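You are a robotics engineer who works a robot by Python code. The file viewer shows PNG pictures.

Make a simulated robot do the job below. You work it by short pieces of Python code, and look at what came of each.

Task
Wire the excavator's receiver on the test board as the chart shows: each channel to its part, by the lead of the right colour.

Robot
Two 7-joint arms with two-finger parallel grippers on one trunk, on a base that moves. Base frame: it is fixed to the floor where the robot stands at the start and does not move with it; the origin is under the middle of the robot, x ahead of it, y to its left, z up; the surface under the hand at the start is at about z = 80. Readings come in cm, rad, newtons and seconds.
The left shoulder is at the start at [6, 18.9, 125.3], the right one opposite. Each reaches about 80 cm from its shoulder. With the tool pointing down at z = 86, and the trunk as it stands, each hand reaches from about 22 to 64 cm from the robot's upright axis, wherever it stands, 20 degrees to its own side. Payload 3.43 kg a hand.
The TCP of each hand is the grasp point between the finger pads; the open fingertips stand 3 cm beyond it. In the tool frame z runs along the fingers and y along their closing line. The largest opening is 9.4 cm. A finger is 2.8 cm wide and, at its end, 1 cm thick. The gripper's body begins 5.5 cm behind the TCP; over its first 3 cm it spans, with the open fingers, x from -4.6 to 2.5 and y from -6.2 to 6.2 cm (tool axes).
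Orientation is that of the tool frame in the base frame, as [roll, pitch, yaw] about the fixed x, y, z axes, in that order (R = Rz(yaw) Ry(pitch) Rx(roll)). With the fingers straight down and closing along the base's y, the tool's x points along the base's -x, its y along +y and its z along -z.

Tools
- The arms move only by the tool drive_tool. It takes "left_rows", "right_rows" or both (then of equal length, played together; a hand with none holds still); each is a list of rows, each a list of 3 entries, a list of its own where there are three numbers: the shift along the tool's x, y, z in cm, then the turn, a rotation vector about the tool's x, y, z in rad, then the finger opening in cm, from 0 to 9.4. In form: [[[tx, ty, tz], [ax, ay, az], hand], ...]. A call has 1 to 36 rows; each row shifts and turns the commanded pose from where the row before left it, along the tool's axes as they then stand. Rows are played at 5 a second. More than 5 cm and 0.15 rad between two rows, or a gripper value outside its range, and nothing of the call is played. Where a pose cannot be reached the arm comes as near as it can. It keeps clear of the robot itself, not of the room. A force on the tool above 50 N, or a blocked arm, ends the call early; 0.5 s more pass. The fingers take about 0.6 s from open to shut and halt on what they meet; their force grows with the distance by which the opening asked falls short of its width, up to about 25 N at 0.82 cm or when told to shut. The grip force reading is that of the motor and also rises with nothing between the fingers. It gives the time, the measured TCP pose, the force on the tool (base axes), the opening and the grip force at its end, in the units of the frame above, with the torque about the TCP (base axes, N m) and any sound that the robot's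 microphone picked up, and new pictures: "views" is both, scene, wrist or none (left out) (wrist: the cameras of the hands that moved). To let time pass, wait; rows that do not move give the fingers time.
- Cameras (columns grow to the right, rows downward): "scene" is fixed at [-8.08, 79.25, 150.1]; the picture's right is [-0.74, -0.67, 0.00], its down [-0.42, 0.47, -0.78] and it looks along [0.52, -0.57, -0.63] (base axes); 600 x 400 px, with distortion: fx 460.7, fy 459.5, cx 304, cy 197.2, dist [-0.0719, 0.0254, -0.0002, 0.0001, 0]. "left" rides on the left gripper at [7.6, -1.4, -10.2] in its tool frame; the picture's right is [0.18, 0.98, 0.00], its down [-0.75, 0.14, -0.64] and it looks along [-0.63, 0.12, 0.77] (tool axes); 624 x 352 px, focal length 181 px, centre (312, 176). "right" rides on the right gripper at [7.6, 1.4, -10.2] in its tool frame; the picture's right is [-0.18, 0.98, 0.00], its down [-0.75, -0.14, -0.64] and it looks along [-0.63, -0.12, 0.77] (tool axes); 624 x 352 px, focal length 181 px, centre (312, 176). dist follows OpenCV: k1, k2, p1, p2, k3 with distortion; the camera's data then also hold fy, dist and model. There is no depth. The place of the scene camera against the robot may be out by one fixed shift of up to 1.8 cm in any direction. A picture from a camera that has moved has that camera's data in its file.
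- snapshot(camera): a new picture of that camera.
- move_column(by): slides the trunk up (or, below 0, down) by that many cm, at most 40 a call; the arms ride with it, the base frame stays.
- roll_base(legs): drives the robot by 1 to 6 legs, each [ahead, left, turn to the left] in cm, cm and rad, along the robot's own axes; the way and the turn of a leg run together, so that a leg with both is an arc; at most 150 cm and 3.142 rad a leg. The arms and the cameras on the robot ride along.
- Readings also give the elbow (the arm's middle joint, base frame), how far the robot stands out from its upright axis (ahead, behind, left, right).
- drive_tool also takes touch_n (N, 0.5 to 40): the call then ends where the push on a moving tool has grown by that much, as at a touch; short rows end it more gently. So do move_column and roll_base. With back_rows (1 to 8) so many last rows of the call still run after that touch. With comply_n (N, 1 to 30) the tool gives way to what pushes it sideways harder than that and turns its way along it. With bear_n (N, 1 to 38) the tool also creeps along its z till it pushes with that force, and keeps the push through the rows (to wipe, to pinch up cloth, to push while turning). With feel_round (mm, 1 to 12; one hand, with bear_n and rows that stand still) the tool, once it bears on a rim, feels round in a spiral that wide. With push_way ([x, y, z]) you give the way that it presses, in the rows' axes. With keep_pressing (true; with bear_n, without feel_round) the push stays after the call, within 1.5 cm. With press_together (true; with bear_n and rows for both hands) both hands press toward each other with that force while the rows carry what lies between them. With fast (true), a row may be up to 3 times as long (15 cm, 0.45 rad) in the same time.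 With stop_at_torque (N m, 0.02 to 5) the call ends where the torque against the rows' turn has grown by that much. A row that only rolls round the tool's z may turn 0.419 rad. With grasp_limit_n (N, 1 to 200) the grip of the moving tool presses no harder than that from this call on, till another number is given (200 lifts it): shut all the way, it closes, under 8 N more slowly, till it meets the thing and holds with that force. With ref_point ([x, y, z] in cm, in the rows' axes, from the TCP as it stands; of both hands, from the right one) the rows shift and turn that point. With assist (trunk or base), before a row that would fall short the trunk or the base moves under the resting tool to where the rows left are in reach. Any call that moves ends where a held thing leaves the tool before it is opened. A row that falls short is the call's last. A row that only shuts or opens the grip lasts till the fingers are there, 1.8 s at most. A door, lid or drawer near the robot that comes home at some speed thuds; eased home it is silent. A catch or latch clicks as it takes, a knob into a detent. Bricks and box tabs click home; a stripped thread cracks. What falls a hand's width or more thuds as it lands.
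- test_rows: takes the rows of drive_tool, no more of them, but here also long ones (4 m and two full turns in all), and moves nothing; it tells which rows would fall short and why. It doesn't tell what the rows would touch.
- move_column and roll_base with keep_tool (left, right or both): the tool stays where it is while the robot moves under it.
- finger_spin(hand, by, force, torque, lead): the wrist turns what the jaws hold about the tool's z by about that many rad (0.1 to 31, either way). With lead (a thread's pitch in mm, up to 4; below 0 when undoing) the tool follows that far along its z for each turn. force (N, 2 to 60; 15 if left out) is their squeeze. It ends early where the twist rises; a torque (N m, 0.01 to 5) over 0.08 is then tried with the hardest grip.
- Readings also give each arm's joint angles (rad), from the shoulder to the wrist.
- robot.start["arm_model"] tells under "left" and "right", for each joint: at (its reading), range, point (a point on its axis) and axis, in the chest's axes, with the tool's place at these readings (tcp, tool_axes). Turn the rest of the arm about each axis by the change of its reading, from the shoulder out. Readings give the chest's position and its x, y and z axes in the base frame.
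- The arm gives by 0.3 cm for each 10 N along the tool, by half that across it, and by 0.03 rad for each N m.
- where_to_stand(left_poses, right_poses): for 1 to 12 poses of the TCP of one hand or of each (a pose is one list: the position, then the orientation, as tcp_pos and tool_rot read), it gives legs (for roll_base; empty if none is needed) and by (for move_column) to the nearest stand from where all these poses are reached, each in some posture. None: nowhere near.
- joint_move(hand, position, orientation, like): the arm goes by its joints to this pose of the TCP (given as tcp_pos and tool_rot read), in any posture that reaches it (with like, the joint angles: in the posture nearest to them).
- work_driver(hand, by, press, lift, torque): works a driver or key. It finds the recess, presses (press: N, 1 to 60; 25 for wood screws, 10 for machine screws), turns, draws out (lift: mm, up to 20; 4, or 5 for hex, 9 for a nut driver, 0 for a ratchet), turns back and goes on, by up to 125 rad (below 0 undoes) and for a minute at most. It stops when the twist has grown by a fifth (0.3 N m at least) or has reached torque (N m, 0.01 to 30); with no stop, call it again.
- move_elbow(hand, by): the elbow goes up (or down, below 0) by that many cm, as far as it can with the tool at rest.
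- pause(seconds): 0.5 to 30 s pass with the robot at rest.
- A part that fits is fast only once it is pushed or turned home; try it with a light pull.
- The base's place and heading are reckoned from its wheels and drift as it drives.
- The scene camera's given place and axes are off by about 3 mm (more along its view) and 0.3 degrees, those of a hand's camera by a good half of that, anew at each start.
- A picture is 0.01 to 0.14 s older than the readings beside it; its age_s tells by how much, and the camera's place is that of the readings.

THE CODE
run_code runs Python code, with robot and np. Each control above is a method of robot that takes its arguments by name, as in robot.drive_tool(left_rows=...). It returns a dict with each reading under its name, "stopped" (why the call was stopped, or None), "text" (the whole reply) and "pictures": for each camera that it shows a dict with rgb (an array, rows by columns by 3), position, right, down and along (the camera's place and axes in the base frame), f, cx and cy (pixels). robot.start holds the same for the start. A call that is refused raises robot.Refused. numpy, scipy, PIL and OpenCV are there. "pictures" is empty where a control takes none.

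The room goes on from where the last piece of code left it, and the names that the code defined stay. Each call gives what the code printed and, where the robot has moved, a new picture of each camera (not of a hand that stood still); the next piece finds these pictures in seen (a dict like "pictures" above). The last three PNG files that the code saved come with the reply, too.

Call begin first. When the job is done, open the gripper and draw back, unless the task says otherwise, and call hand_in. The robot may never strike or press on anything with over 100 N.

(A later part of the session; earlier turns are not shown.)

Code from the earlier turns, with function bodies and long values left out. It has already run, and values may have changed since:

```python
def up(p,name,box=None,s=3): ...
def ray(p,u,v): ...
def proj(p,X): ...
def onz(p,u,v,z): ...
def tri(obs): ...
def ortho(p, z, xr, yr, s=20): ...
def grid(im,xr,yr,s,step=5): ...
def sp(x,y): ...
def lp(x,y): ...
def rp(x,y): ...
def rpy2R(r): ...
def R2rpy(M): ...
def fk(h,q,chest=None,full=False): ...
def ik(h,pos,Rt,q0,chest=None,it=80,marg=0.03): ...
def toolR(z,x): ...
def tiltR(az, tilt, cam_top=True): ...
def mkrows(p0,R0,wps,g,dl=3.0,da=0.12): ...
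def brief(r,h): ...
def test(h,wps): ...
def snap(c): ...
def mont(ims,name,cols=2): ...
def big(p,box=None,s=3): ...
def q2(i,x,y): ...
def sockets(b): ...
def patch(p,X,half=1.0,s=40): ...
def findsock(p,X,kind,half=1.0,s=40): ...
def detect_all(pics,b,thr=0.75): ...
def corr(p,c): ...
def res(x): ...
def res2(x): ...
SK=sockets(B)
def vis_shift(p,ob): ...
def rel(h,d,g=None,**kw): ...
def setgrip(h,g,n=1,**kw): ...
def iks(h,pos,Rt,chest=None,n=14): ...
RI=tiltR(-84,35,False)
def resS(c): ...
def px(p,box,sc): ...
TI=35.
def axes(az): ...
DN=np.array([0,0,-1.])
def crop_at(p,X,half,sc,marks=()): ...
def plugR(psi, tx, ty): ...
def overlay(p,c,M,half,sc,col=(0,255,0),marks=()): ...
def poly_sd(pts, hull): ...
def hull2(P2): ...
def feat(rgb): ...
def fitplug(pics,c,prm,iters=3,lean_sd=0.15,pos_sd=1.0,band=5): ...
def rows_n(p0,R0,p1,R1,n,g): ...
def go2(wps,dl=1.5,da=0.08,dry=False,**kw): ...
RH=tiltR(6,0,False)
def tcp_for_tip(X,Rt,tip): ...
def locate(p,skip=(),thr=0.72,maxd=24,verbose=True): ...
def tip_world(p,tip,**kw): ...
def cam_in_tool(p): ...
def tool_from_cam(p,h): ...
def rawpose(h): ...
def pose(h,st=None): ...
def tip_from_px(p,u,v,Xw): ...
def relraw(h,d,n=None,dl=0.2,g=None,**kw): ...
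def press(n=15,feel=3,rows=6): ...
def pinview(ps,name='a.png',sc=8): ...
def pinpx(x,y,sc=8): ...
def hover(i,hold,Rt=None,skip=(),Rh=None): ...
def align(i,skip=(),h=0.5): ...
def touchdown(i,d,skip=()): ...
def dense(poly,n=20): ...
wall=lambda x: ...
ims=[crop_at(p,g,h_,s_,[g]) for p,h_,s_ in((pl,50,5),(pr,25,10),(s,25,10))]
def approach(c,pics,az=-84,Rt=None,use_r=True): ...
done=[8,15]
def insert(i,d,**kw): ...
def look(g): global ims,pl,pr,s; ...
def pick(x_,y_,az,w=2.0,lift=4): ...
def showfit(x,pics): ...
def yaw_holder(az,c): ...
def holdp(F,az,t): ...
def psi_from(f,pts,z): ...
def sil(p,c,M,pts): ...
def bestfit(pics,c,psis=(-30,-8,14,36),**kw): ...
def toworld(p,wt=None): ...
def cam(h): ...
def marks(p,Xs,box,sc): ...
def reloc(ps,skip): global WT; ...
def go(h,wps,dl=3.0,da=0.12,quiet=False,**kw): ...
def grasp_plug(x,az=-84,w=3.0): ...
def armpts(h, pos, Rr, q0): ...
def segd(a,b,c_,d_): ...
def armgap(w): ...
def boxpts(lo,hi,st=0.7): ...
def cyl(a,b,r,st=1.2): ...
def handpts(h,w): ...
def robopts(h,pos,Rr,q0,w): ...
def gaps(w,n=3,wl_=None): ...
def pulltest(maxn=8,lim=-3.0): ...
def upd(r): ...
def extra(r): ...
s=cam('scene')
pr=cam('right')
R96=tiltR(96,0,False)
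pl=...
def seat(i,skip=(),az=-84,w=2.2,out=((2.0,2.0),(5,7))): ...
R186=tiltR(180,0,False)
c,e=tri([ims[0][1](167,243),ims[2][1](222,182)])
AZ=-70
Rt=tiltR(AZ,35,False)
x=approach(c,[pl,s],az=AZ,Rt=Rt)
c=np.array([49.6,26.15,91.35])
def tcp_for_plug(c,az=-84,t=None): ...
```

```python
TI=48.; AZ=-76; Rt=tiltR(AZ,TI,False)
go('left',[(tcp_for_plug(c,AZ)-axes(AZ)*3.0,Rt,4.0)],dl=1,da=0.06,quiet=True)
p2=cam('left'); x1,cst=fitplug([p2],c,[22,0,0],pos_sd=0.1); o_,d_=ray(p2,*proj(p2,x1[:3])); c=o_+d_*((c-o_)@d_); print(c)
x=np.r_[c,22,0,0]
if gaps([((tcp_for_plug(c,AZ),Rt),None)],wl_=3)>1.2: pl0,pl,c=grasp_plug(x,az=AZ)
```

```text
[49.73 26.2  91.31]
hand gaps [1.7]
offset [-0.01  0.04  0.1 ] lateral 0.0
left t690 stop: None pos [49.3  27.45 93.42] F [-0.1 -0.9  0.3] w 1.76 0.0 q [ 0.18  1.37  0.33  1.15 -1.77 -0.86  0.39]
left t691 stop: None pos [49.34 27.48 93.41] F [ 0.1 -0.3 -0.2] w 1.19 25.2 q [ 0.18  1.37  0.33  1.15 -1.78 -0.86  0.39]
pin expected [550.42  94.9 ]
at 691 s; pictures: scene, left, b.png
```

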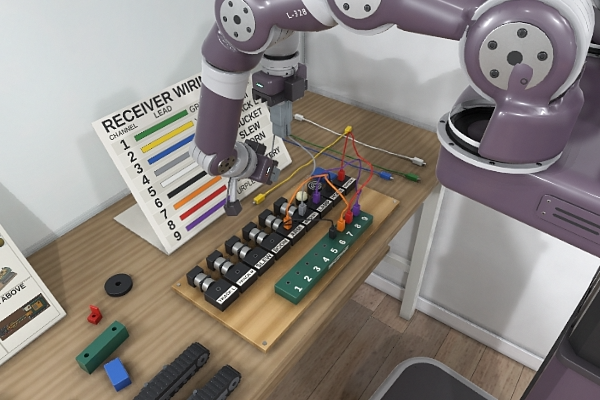

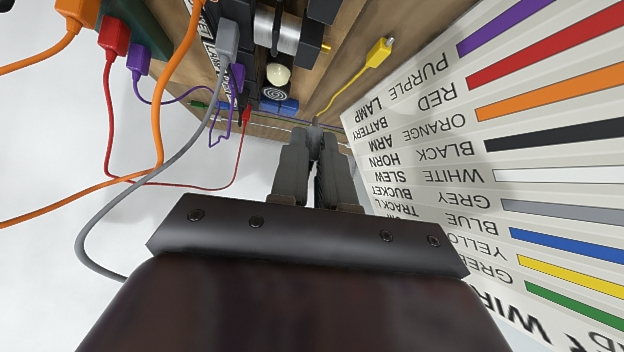

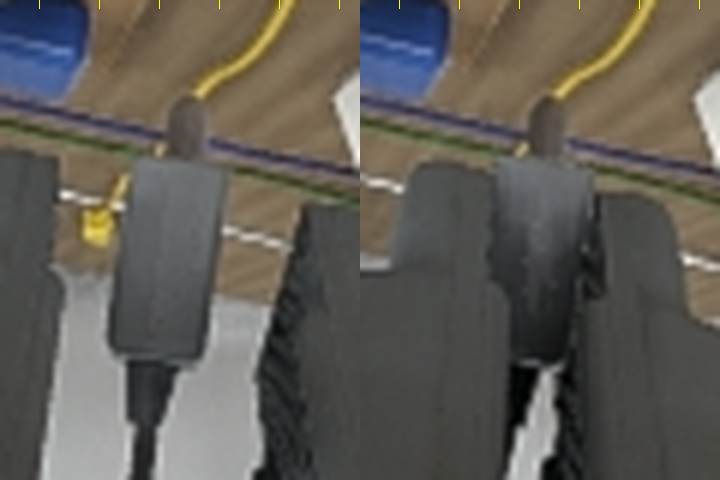

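```python
TIP=tip_from_px(pl0,*pinpx(549,95,6),c+DN*2.25); print(TIP)
relraw('right',[-1,-3,-1.5],dl=0.7)
setgrip('right',2.5,3)
go('right',[(pose('right')[0]+[0,-3,8],R186),([40,12,112],tiltR(90,0,False)),([38,20,110],tiltR(20,0,False),9)],dl=2,quiet=True)
i=3; Rt=tiltR(-84,TI,False)
w=[((tcp_for_tip([47,36,89],Rt,TIP),Rt),None),((tcp_for_tip([33,37,87],Rt,TIP),Rt),None),((tcp_for_tip(SK[i]+[0,0,1.8],Rt,TIP),Rt),None)]
if gaps(w)>2 and test('left',[a[0] for a in w])['text'].startswith('every'):
    go('left',[a[0] for a in w],dl=0.8,touch_n=3)
    d=align(i,done)
pr=cam('right'); mont([big(pr,(170,0,470,170),2.6)],'b.png',1)
```

```text
[ 2.17 -0.02  4.14]
right t692 stop: None pos [ 45.42  22.81 104.49] F [-0.2  0.4  0.2] w 0.22
right t693 stop: None pos [ 45.08  22.68 104.53] F [0.1 0.4 0. ] w 2.52 0.1 q [-0.56  0.92  0.42  1.14  0.    0.66 -2.57]
hand gaps [10.9, 14.5, 13.1]
every row is in reach
left t713 stop: None pos [32.05 32.56 89.27] F [-0.2  1.1  0.3] w 1.18 25.1 q [ 0.46  1.29  0.61  1.36 -1.82 -0.8  -0.16]
 seen [(2, 0.77), (4, 0.89), (11, 0.85), (12, 0.76)] rms 0.06
 tip by readings [32.3  31.41 85.07] by picture [32.17 31.28 84.9 ]
left t715 stop: None pos [32.23 33.02 88.53] F [0.4 1.2 0.1] w 1.18
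 seen [(1, 0.85), (2, 0.85), (3, 0.8), (11, 0.84)] rms 0.13
 tip by readings [32.41 31.4  84.15] by picture [32.27 31.25 83.95]
left to go [ 0.02 -0.07 -0.78]
at 715 s; pictures: scene, right, left, a.png, b.png
```

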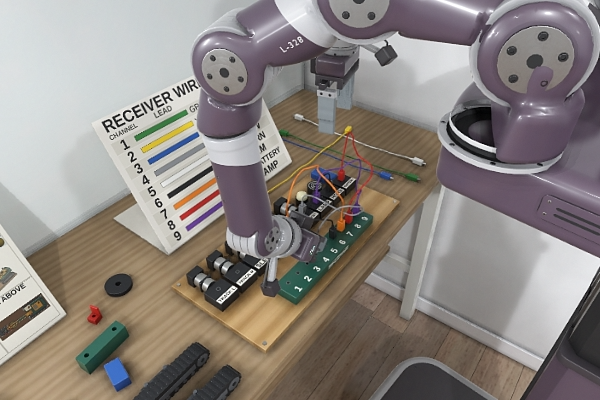

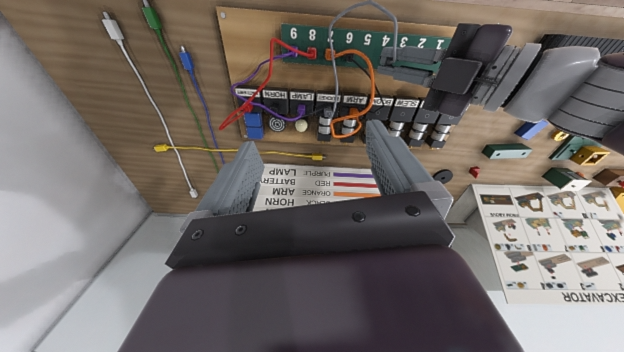

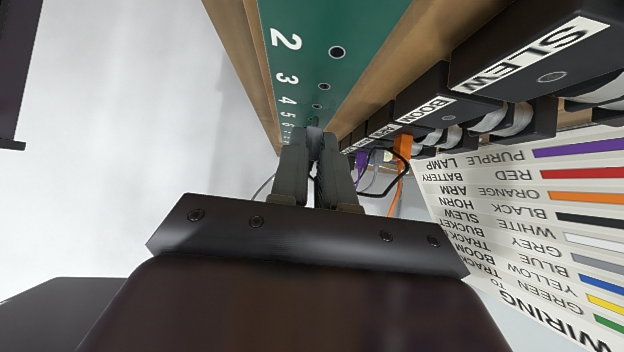

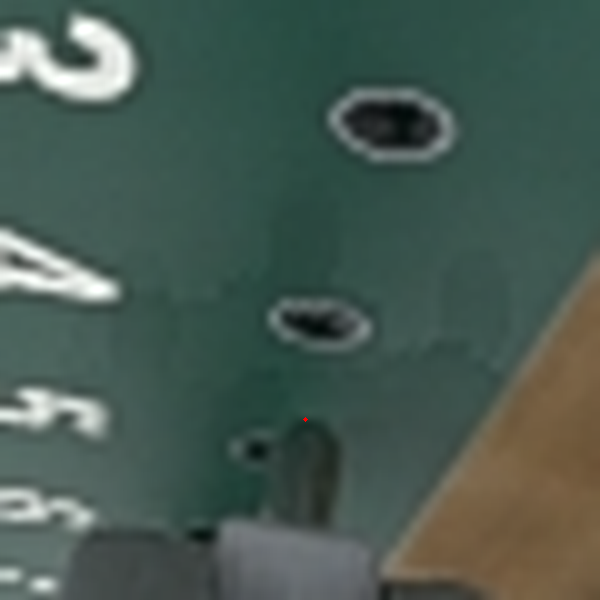

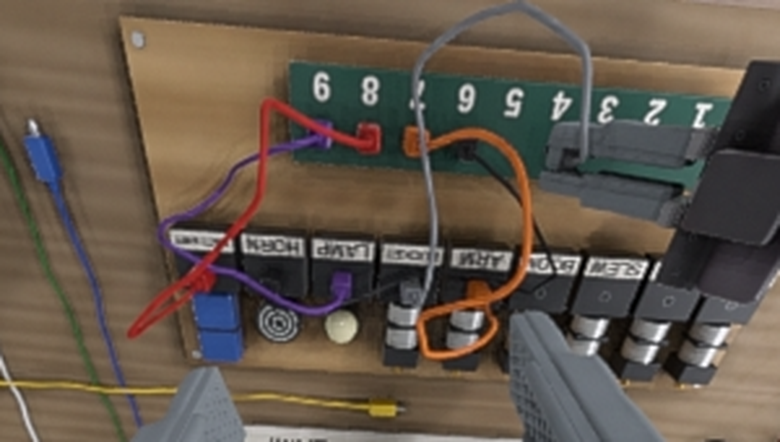

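```python
if insert(3,d,w=2.2,out=((2.5,1.2),(7,5))):
    go('left',[([34,52,101],tiltR(-84,35,False),4)],quiet=True)
    TI=35.
    pr=cam('right'); mont([big(pr,(170,0,470,170),2.6)],'b.png',1)
```

```text
left t715 stop: None pos [32.21 32.84 88.42] F [ 0.4 -0.1 -0.7] w 1.18
left t718 stop: stopped in row 10 (left hand): the force on the tool changed by as muc pos [32.   32.6  87.67] F [-0.5  0.1  0.2] w 1.18
 seen [(1, 0.84), (2, 0.79)] rms 0.03
 tip by readings [32.17 30.97 83.29] by picture [32.26 31.03 83.2 ]
socket - tip [ 0.03  0.14 -0.03]
   !! 724.6 heard: snap
t725 stop: stopped in row 6 (left hand): it sank and bears again, or is held from two sides; the commanded pose is now the measured one pos [32.13 33.15 86.68] F [-0.8 -0.9  0.7] w 1.18
   >> ['the left tool went since the first touch: [-0.08, 0.44, -0.93]']
 seen [(1, 0.83), (11, 0.86)] rms 0.02
 tip by readings [32.34 31.42 82.34] by picture [32.23 31.25 82.21]
socket - tip [ 0.06 -0.08  0.97]
t726 stop: None pos [32.03 33.1  86.61] F [-0.5  0.4  6.6] w 1.18
left t727 stop: None pos [32.07 32.85 86.74] F [-0.2  0.5 -0.1] w 2.2 0.0 q [ 0.48  1.42  0.56  1.25 -1.87 -0.84 -0.13]
left t729 stop: None pos [31.85 35.64 87.7 ] F [-0.4  0.4 -0.3] w 2.2
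at 734 s; pictures: scene, left, a.png, b.png
```

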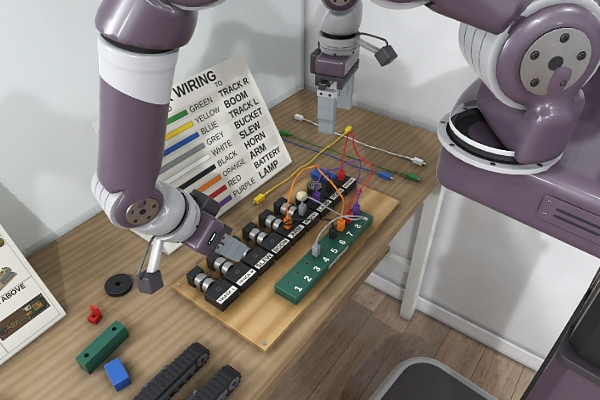

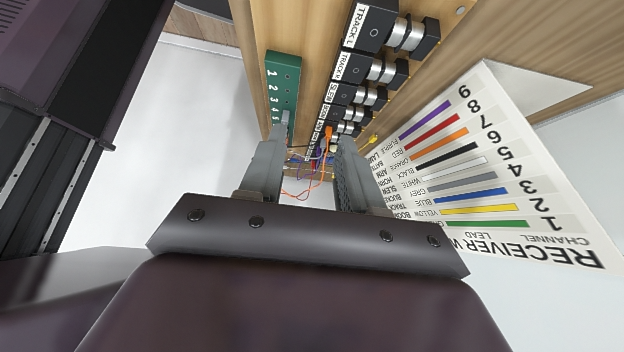

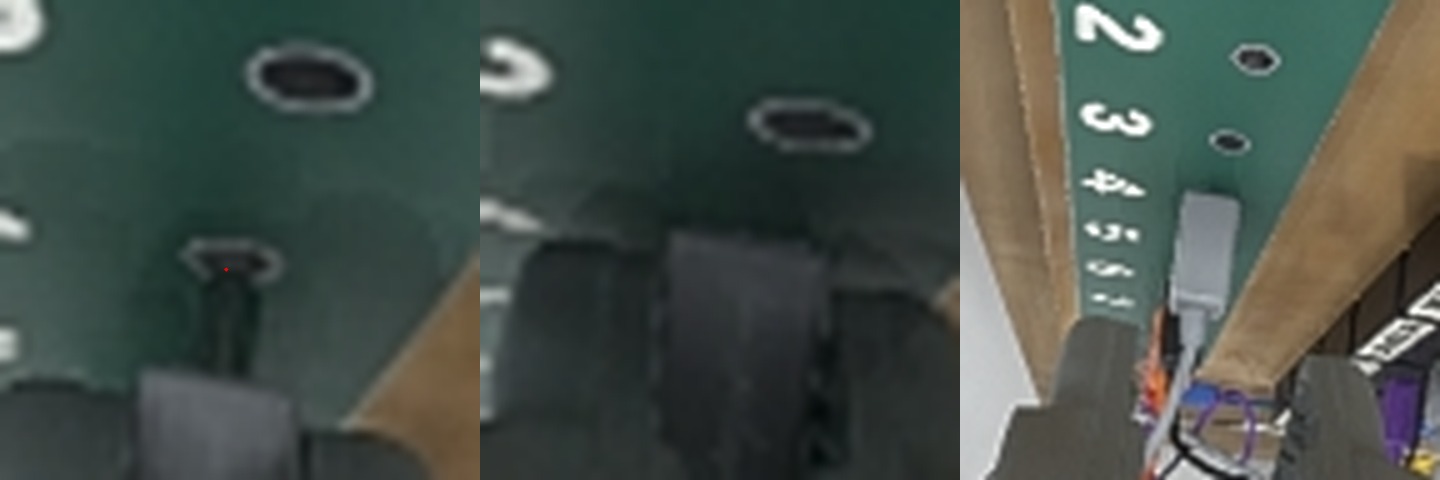

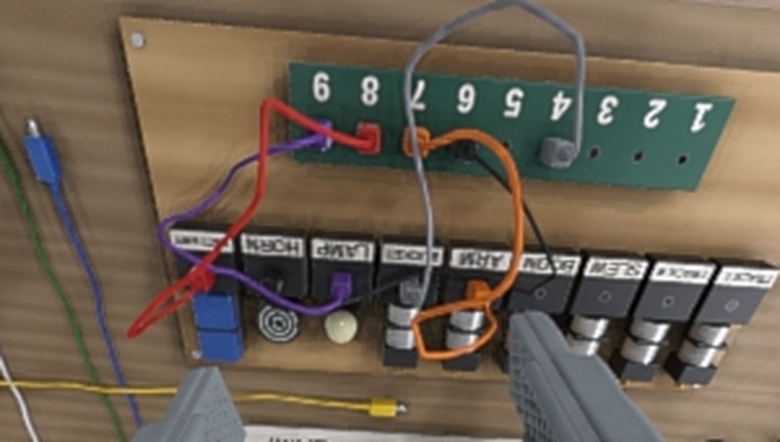

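```python
r=upd(robot.move_column(by=-3)); extra(r)
r=upd(robot.roll_base(legs=[[1.5,10,0]])); print(r['stopped'],r['robot x, y, heading']); extra(r)
go('right',[([38,36,106],RH)],quiet=True)
go('left',[([36,56,98],RI)],quiet=True)
reloc([cam('left'),cam('right')],done)
go('right',[([44,10,108],RH),([48,-11,96],RH,9.3)],quiet=True)
pr=cam('right')
xr=(38,64);yr=(-20,6)
mont([grid(ortho(pr,80.2,xr,yr,26),xr,yr,26,2)],'a.png',1)
```

```text
None [-0.07, 26.45, 0.003]
11 rms 0.23 WT [-0.06  0.22] 0.16
at 744 s; pictures: scene, right, left, a.png
```

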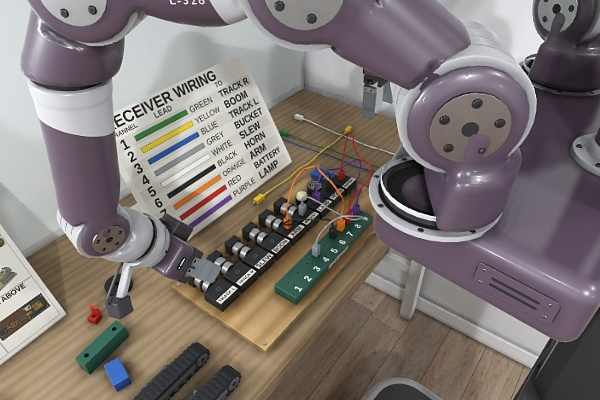

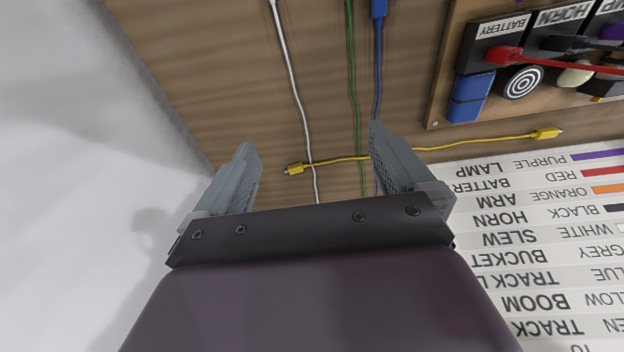

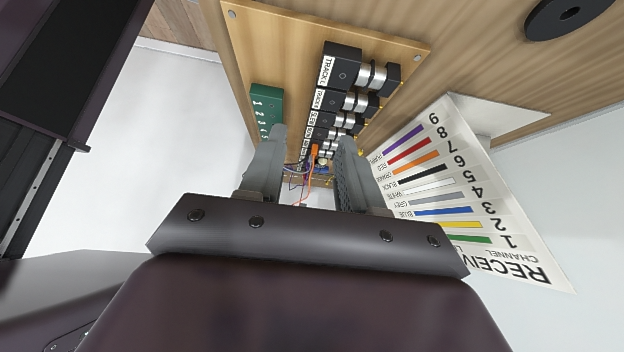

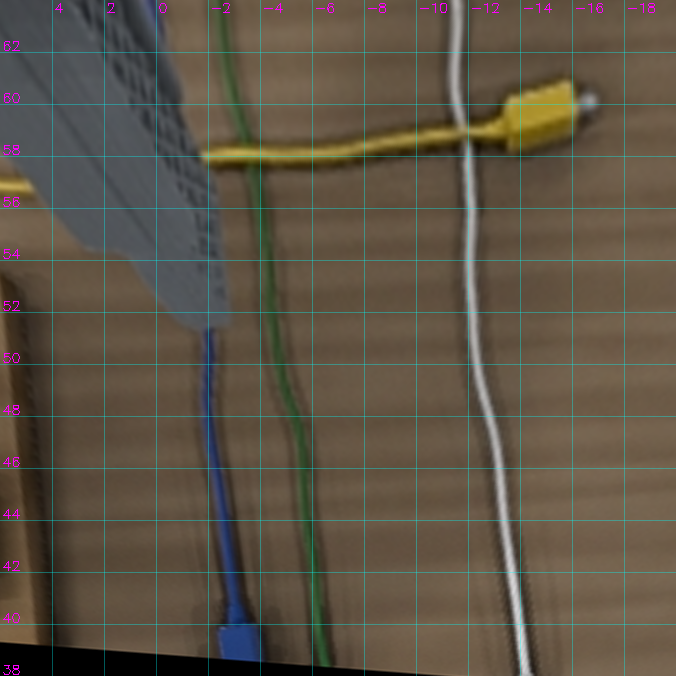

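```python
if pick(51.8,-12.15,4,lift=3):
    go('right',[([51,-14,92],RH),([48,-14,101],RH)],dl=0.7,touch_n=4,quiet=True)
    s1=cam('scene')
    go('right',[([46,-12,113],RH)],dl=0.7,touch_n=4)
    upd(robot.pause(seconds=1))
    s2=cam('scene')
    mont([big(s1,(260,40,420,180),3.5),big(s2,(260,40,420,180),3.5)],'a.png',2)
```

```text
right t748 stop: None pos [ 51.97 -12.18  84.49] F [-0.9 -0.5  0.1] w 1.96
right t750 stop: stopped in row 9 (right hand): the force on the tool changed by as muc pos [ 51.75 -12.1   83.04] F [-0.4  0.6  0.1] w 1.96
right t751 stop: None pos [ 51.91 -12.08  83.09] F [ 0.1 -0.1  0. ] w 1.96
right t752 stop: None pos [ 51.66 -12.34  83.05] F [ 1.6 -0.3  0.4] w 0.2 24.9 q [ 0.4   1.66  0.21  0.59  0.    0.68 -0.47]
right t754 stop: None pos [ 51.78 -11.95  86.34] F [-0.3 -0.2 -0.4] w 0.2
right t766 stop: None pos [ 45.92 -12.28 112.9 ] F [-0.2  0.6 -0.4] w 0.2 25.1 q [ 0.45  0.55  0.45  1.39  0.    0.75 -0.55]
at 768 s; pictures: scene, right, a.png
```

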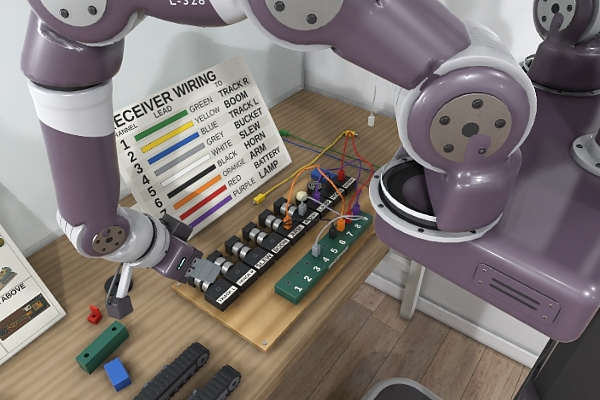

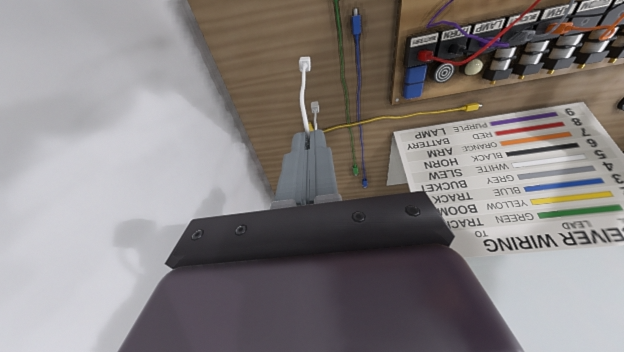

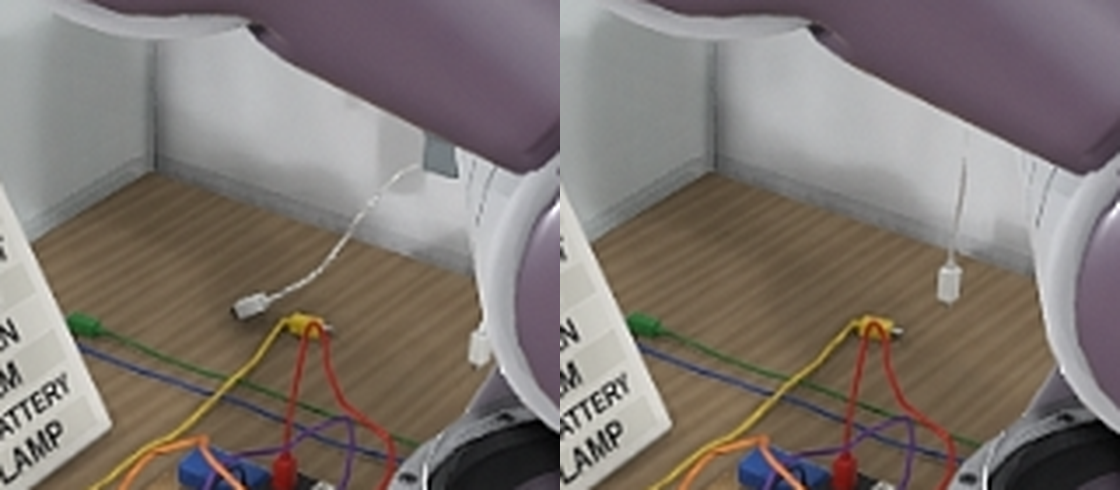

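```python
go('right',[([48,-8,116],RH),([50.5,2,116],R96),([50.5,24,116],R96),([48.5,33,115],R96)],dl=1,da=0.06)
g=pose('right')[0]+[-0.3,3.3,-24.8]
w=[((tcp_for_plug(g)-axes(-84)*9+[0,0,3.5],RI,4),None)]
if gaps(w)>2: go('left',[a[0] for a in w],dl=2,quiet=True)
upd(robot.pause(seconds=3)); look(g)
```

```text
right t783 stop: None pos [ 48.23  32.89 115.1 ] F [0.2 0.4 0.3] w 0.2 24.8 q [-0.54  0.7   0.33  1.17  0.01  0.93 -1.14]
hand gaps [14.0]
at 789 s; pictures: scene, right, left, a.png
```

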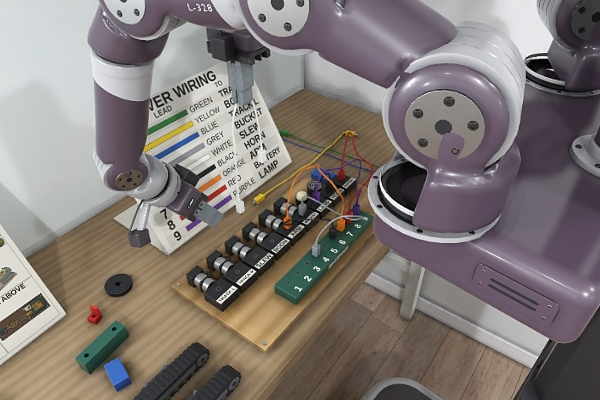

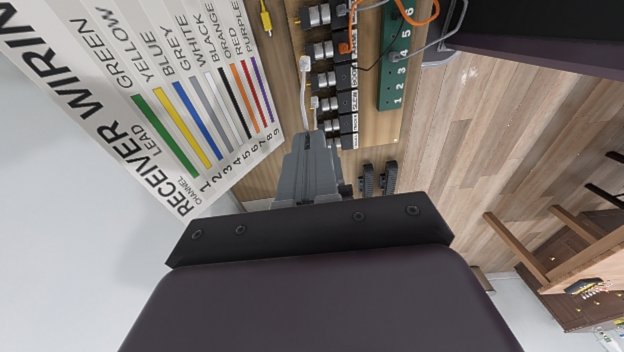

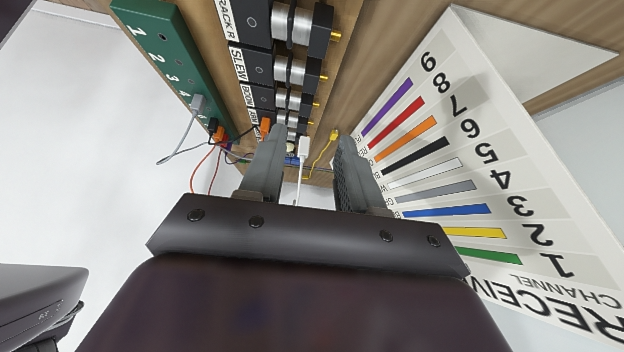

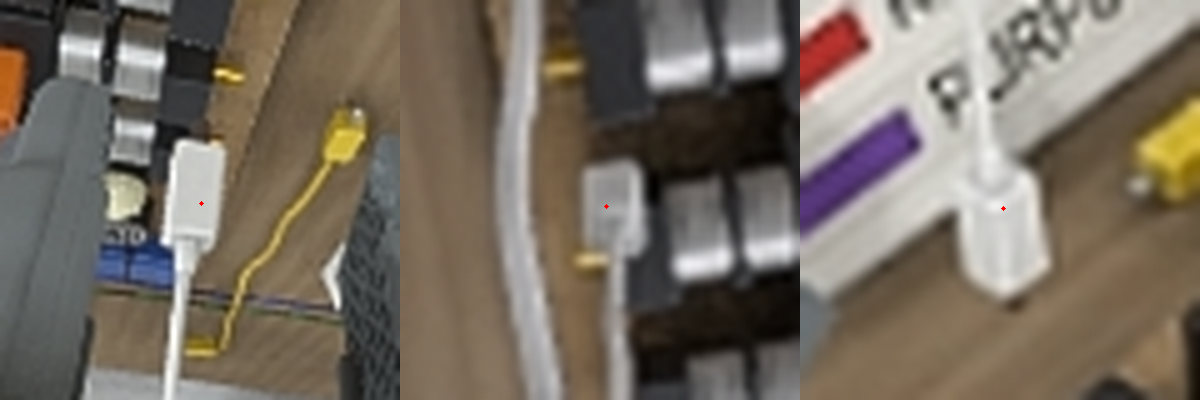

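```python
c,e=tri([ims[0][1](195,195),ims[1][1](214,208),ims[2][1](203,232)]); print(c,e)
x=approach(c,[pl,pr,s])
if np.linalg.norm(x[:3]-c)<0.35 and abs((x[3]-6+45)%90-45)<16 and np.abs(x[4:]).max()<0.08: pl0,pl,c=grasp_plug(x)
```

```text
[47.7  36.54 90.16] [array([ 0.1, -0.9]), array([0.1, 0.2]), array([ 0.2, -0.6])]
  fit [47.67 36.57 90.33  2.06] [-4.57  0.35] [(2, 16.9), (2, 17.0), (16, 18.3), (16, 18.4)]
left t790 stop: None pos [47.41 40.79 92.54] F [-0.6  0.4 -0.4] w 4.01 0.0 q [ 0.18  1.18  0.37  1.32 -2.01 -0.68  0.44]
  fit [47.66 36.6  90.27  0.78] [-3.81  0.53] [(1, 24.5), (1, 24.6), (18, 26.8), (18, 26.8)]
offset [-0.06 -0.18 -0.18] lateral -0.08
left t793 stop: None pos [47.71 37.67 92.85] F [-0.3  0.   0. ] w 1.8 0.1 q [ 0.11  1.16  0.39  1.33 -1.93 -0.66  0.43]
left t793 stop: None pos [47.75 37.7  92.85] F [-0.2 -1.   0.3] w 1.2 25.2 q [ 0.11  1.16  0.39  1.32 -1.93 -0.66  0.43]
pin expected [536.9 109. ]
at 793 s; pictures: scene, left, a.png, b.png
```

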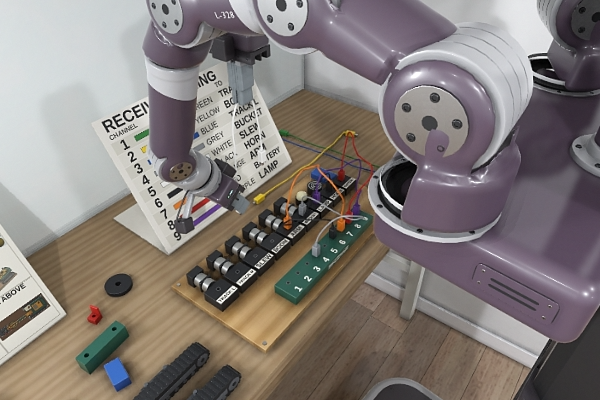

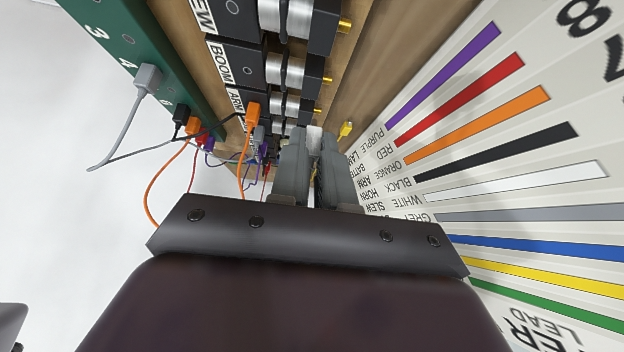

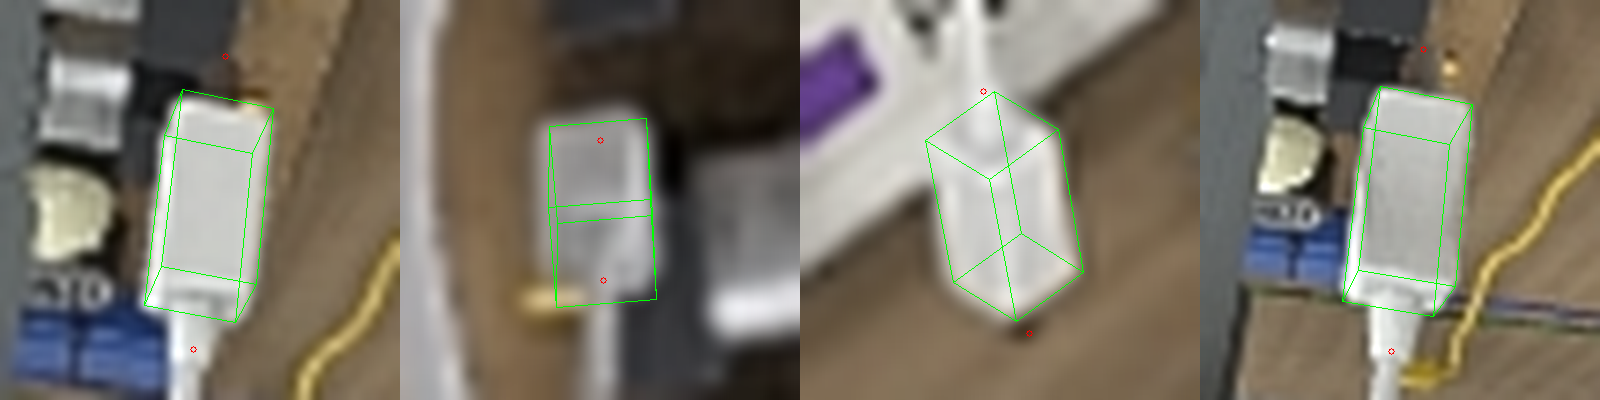

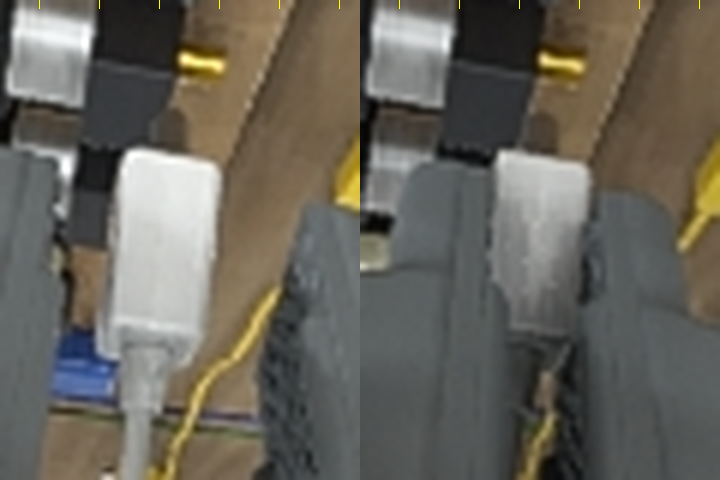

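```python
TIP=tip_from_px(pl0,*pinpx(541,111,6),c+np.array([0,-0.12,-2.25])); print(TIP)
i=11; Rt=tiltR(-84,32.5,False)
w=[((tcp_for_tip([44,40,86.5],Rt,TIP),Rt),([48.8,32.5,109],R96)),((tcp_for_tip(SK[i]+[0,0,1.8],Rt,TIP),Rt),([48.5,33,104.5],R96))]
if gaps(w)>1.5 and go2(w,dry=True):
    go2(w,dl=1.0,touch_n=3)
    d=align(i,done)
```

```text
[ 1.65 -0.02  4.86]
hand gaps [7.8, 7.7]
9 every row is in reach
left t798 stop: None pos [40.93 40.38 89.92] F [-0.2 -0.2  0.2] w 1.2 25.1 q [ 0.19  1.09  0.58  1.41 -1.75 -0.57  0.11]
right t798 stop: None pos [ 48.6   32.84 104.31] F [-0.2 -0.4 -0.3] w 0.2 24.8 q [-0.54  0.92  0.38  1.08 -0.01  0.76 -1.12]
 seen [(0, 0.78), (2, 0.73), (10, 0.87), (11, 0.9)] rms 0.1
 tip by readings [40.95 39.52 85.04] by picture [40.92 39.53 84.9 ]
left t799 stop: None pos [40.76 40.66 88.87] F [-0.2 -0.4 -0.9] w 1.2
 seen [(10, 0.88), (11, 0.85)] rms 0.11
 tip by readings [40.86 39.45 83.88] by picture [40.82 39.46 83.8 ]
left to go [ 0.05  0.02 -0.64]
at 799 s; pictures: scene, right, left, a.png
```

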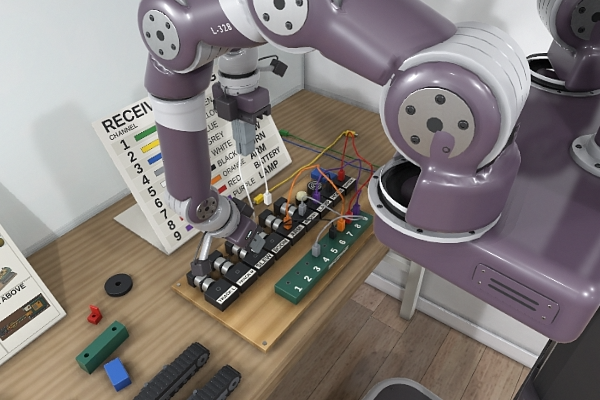

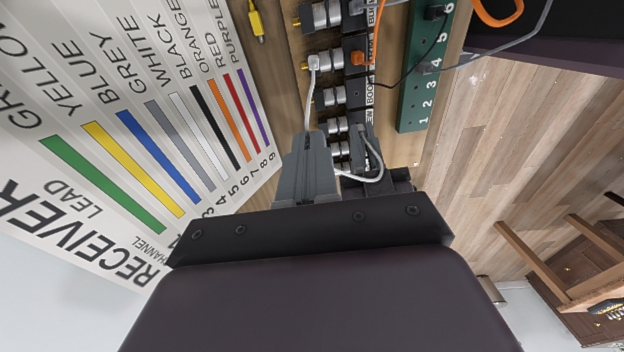

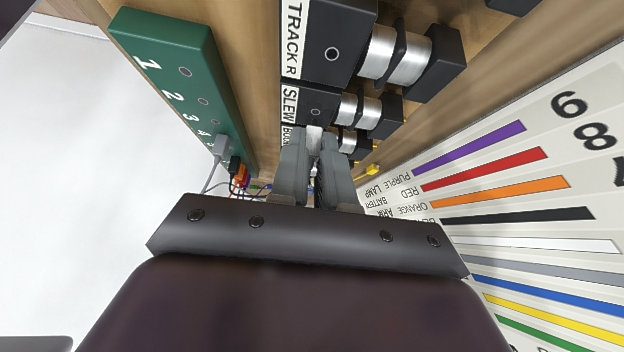

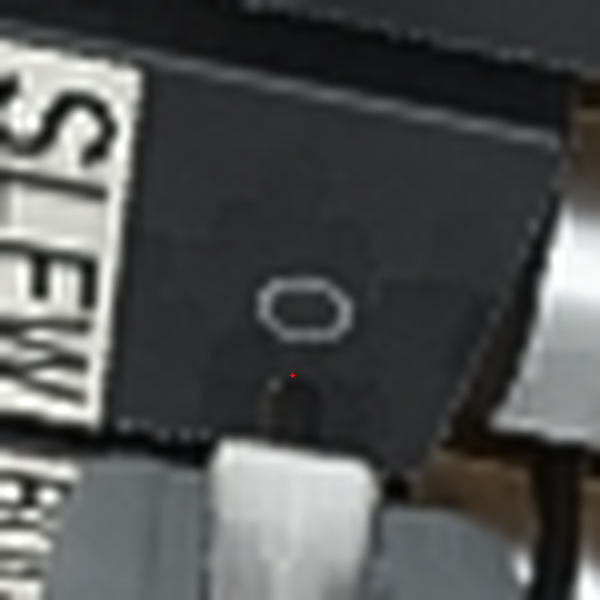

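```python
if insert(11,d,w=1.6,out=((2.5,1.2),(6,5))):
    import shutil; shutil.copy('a.png','b.png')
    go('left',[([48,52,96],RI,4)],dl=1.5,quiet=True)
    w=[(None,([48,33,105.5],tiltR(140,0,False))),(None,([46,35,106],R186))]
    if gaps(w)>2 and test('right',[a[1] for a in w])['text'].startswith('every'):
        go('right',[a[1] for a in w],dl=0.8,da=0.05,touch_n=3)
        g=pose('right')[0]+[3.7,0.3,-17]
        go('left',[(tcp_for_plug(g)-axes(-84)*9+[0,0,3],RI)],dl=2,quiet=True)
        upd(robot.pause(seconds=2)); look(g)
```

```text
left t800 stop: None pos [40.73 40.73 88.83] F [-0.5  1.1 -0.3] w 1.2
left t803 stop: stopped in row 11 (left hand): the force on the tool changed by as muc pos [40.67 40.65 87.97] F [-1.  -0.8 -0.1] w 1.2
 seen [(10, 0.86)] rms 0.0
 tip by readings [40.78 39.42 82.99] by picture [40.81 39.45 82.97]
socket - tip [0.06 0.03 0.19]
   !! 806.2 heard: snap
t806 stop: stopped in row 6 (left hand): it sank and bears again, or is held from two sides; the commanded pose is now the measured one pos [40.57 40.84 86.98] F [ 0.1 -0.1  0.1] w 1.2
   >> ['the left tool went since the first touch: [-0.02, 0.09, -0.63]']
 seen [(10, 0.84)] rms 0.01
 tip by readings [40.69 39.49 82.03] by picture [40.8  39.46 82.1 ]
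socket - tip [0.07 0.03 1.07]
t807 stop: None pos [40.65 40.77 87.18] F [-1.3 -1.2  9. ] w 1.2
left t808 stop: None pos [40.81 40.57 87.09] F [ 0.7  0.1 -0.6] w 1.59 0.1 q [ 0.21  1.21  0.56  1.32 -1.77 -0.61  0.1 ]
left t811 stop: None pos [40.6  43.5  88.09] F [0.1 0.3 0.6] w 1.59
hand gaps [13.9, 12.4]
every row is in reach
right t822 stop: None pos [ 45.99  34.85 105.98] F [ 0.1  0.5 -0.5] w 0.2 25.6 q [-0.61  0.84  0.41  1.15 -0.    0.74 -2.53]
at 826 s; pictures: scene, right, left, b.png, a.png
```

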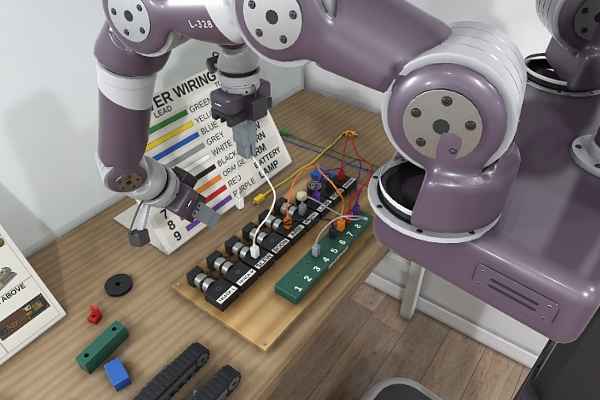

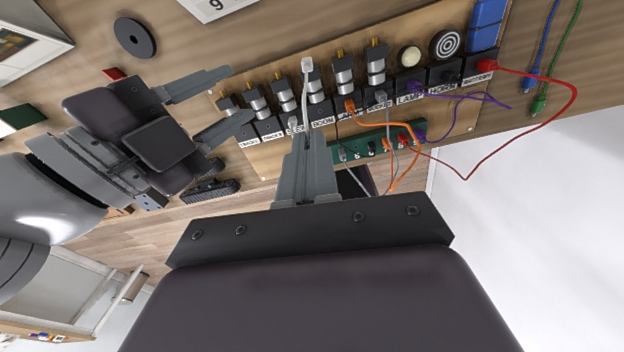

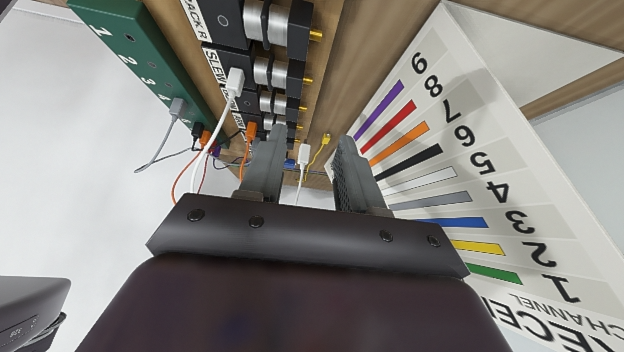

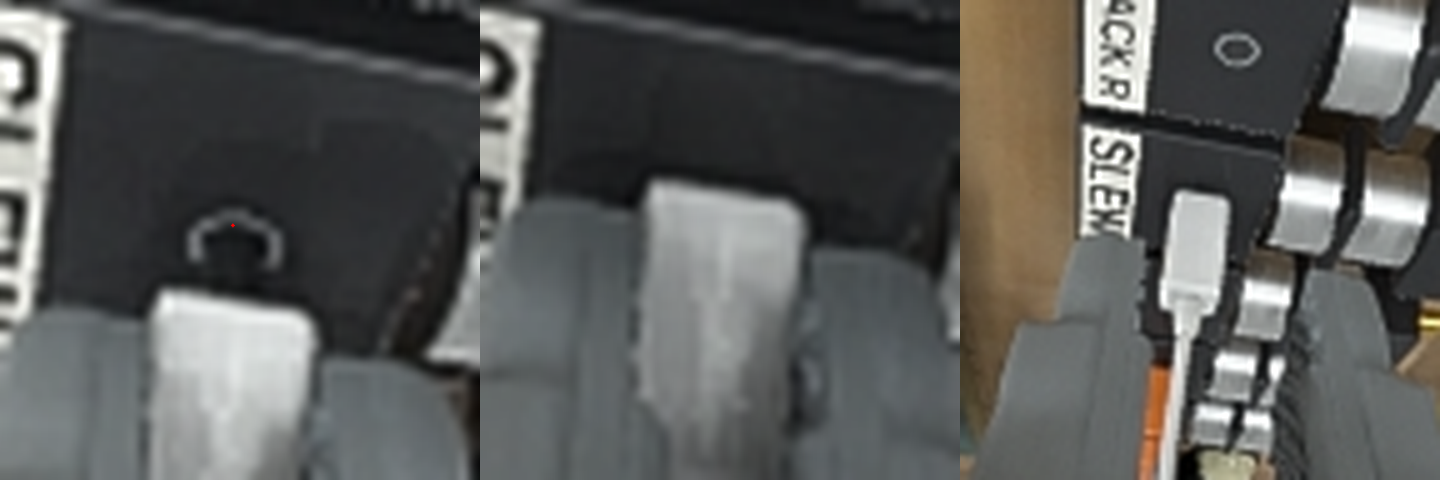

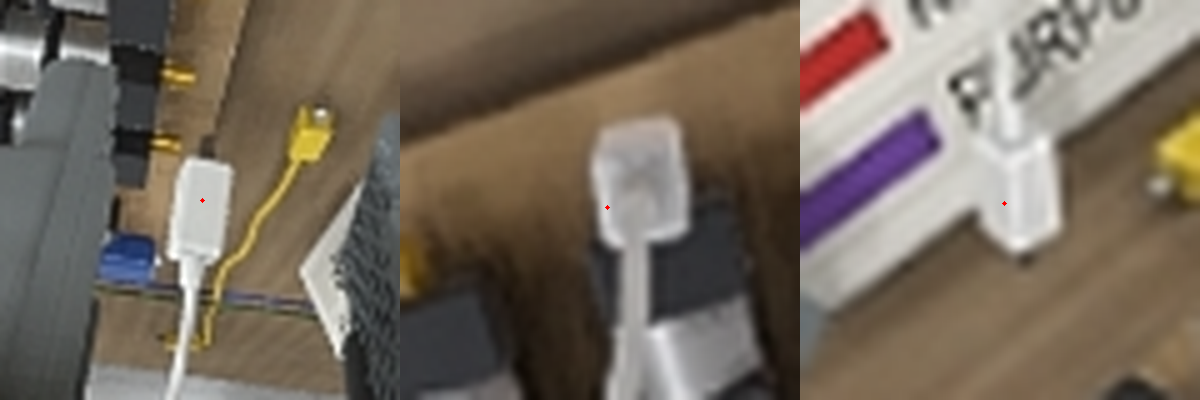

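```python
c,e=tri([ims[0][1](202,212),ims[2][1](221,190)]); print(c,e, tri([ims[0][1](202,212),ims[1][1](241,183)]))
ps=psi_from(ims[1][1],[(194,157),(283,145),(289,236),(203,247)],c[2]+1.25)
AZ=-86; Rt=tiltR(AZ,TI,False)
x=approach(c,[pl,s],az=AZ,Rt=Rt)
print(x[:3]-c)
gp=gaps([((tcp_for_plug(x[:3],AZ),Rt),None)],wl_=3)
```

```text
[49.68 35.   89.13] [array([-0.2, -0.5]), array([-0.1, -0.3])] (array([49.78, 34.92, 89.14]), [array([ 0.3, -0. ]), array([0.2, 0.4])])
[49.82 34.89 90.38] [-94. 174.  86.  -6.] -5.150678368572861
  fit [49.61 35.16 89.28 -8.16] [-0.76  0.37] [(-8, 12.3), (-8, 12.4), (26, 12.4), (25, 12.5)]
left t828 stop: None pos [49.46 39.41 91.55] F [-0.7 -0.2  0.7] w 4.01 0.1 q [ 0.15  1.28  0.3   1.22 -2.07 -0.72  0.53]
  fit [49.73 35.1  89.21 -5.74] [-0.35 -0.44] [(-6, 24.6), (-7, 24.7), (21, 26.7), (21, 26.8)]
[0.05 0.1  0.08]
hand gaps [1.0]
at 827 s; pictures: scene, left, a.png
```

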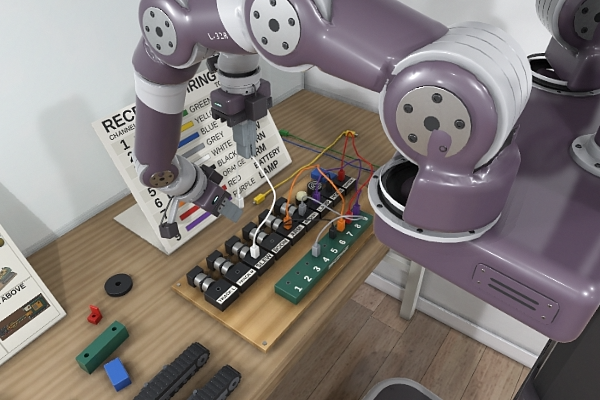

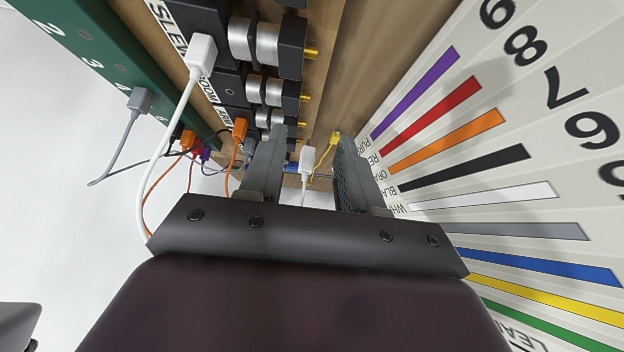

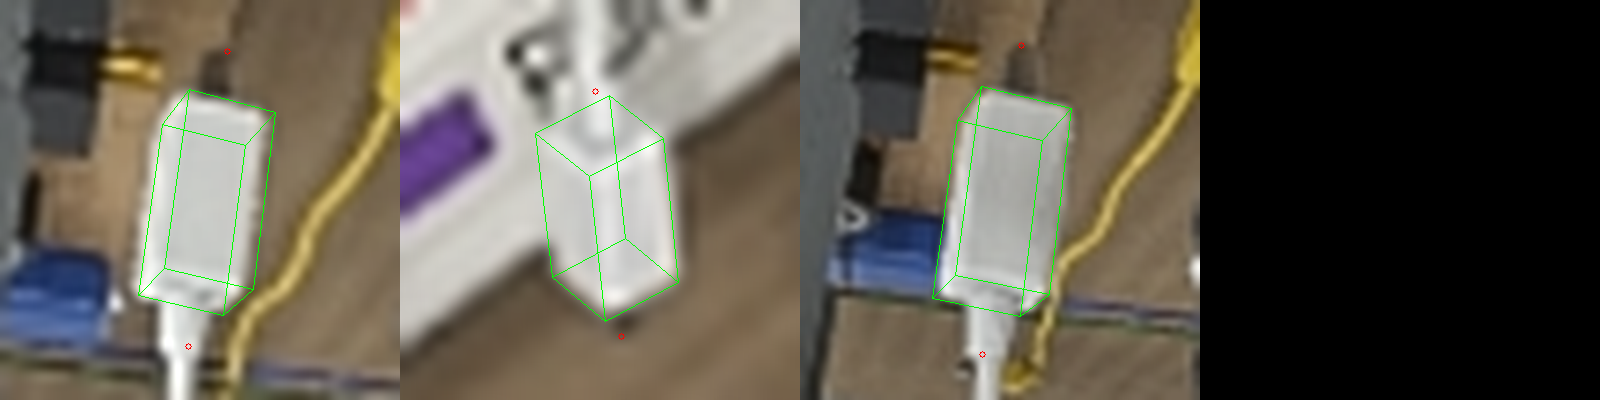

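```python
x[:3]=[49.73,35.05,89.2]
pl0,pl,c=grasp_plug(x,az=AZ)
```

```text
offset [ 0.13 -0.24 -0.17] lateral 0.11
left t830 stop: None pos [49.93 36.03 91.74] F [ 0.3 -0.3 -0.2] w 3.01
offset [-0.05  0.21  0.  ] lateral -0.04
left t830 stop: None pos [49.85 35.75 91.66] F [-0.5  0.8 -0.2] w 1.81 0.0 q [ 0.06  1.28  0.3   1.22 -2.02 -0.69  0.57]
left t831 stop: None pos [49.88 35.76 91.66] F [ 0.   0.1 -0.8] w 1.21 24.8 q [ 0.06  1.27  0.31  1.22 -2.02 -0.69  0.56]
pin expected [545.37 106.71]
at 831 s; pictures: scene, left, b.png
```

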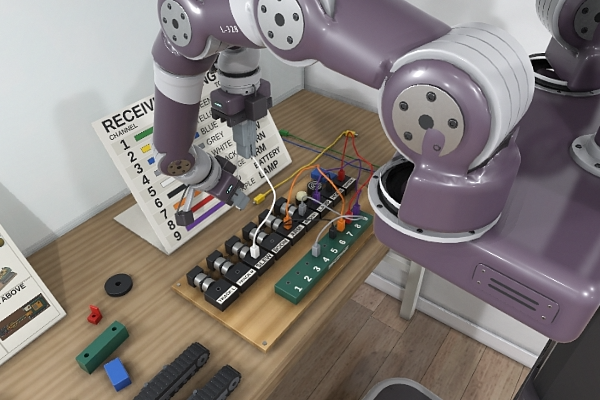

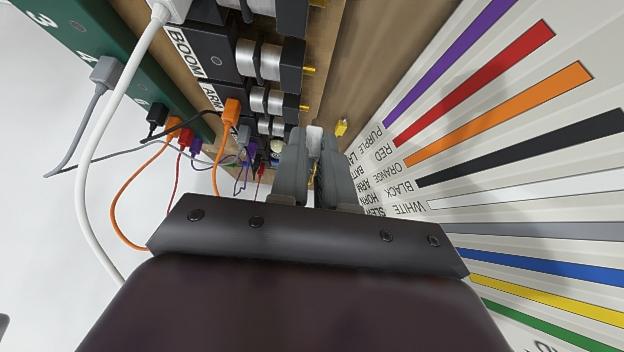

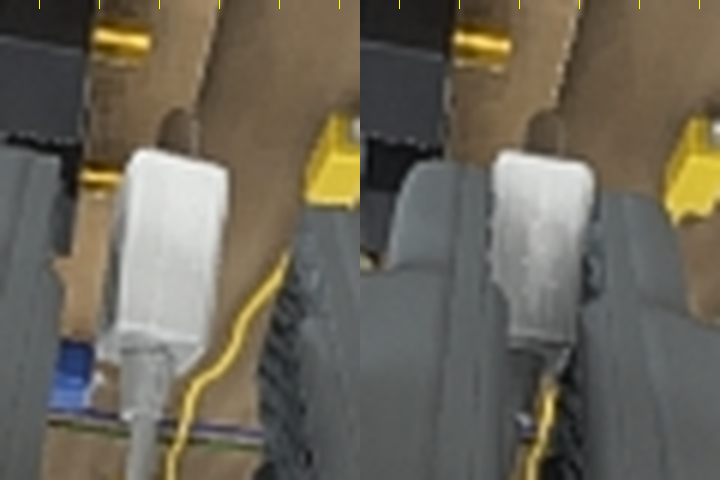

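```python
TIP=tip_from_px(pl0,*pinpx(546,108,6),c+DN*2.25); print(TIP)
relraw('right',[-1,-3.5,-1.5],dl=0.7)
setgrip('right',2.5,3)
go('right',[(pose('right')[0]+[0,-3,8],R186),([40,18,112],tiltR(90,0,False)),([38,16,110],tiltR(30,0,False),9)],dl=2,quiet=True)
i=4; Rt=RI
w=[((tcp_for_tip([48,45,89],Rt,TIP),Rt),None),((tcp_for_tip([34,45,88],Rt,TIP),Rt),None),((tcp_for_tip([33.6,36,88],Rt,TIP),Rt),None),((tcp_for_tip([33.4,28.4,87.5],Rt,TIP),Rt),None),((tcp_for_tip(SK[i]+[0,0,1.8],Rt,TIP),Rt),None)]
if gaps(w)>2 and test('left',[a[0] for a in w])['text'].startswith('every'):
    go('left',[a[0] for a in w],dl=0.8,touch_n=3)
    d=align(i,done)
pr=cam('right'); mont([big(pr,(170,0,500,170),2.4)],'b.png',1)
```

```text
[1.89 0.   4.4 ]
right t833 stop: None pos [ 45.09  31.49 104.56] F [-0.4 -0.5  0. ] w 0.2
right t834 stop: None pos [ 44.98  31.39 104.36] F [ 0.6 -0.6 -0.3] w 2.51 0.1 q [-0.55  0.78  0.48  1.25 -0.    0.64 -2.58]
hand gaps [20.8, 24.0, 16.0, 9.9, 10.3]
every row is in reach
left t859 stop: None pos [32.7  29.2  89.58] F [0.4 0.  0.4] w 1.21 24.8 q [-0.15  0.93  0.91  1.46 -1.12 -0.67 -0.25]
 seen [(12, 0.85)] rms 0.01
 tip by readings [32.76 28.27 85.03] by picture [32.75 28.4  84.93]
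left t860 stop: None pos [32.42 28.88 88.62] F [0.  0.  0.3] w 1.21
 seen [(12, 0.85)] rms 0.01
 tip by readings [32.51 27.91 83.93] by picture [32.49 27.97 83.87]
left to go [ 0.11  0.22 -0.7 ]
at 860 s; pictures: scene, right, left, a.png, b.png
```

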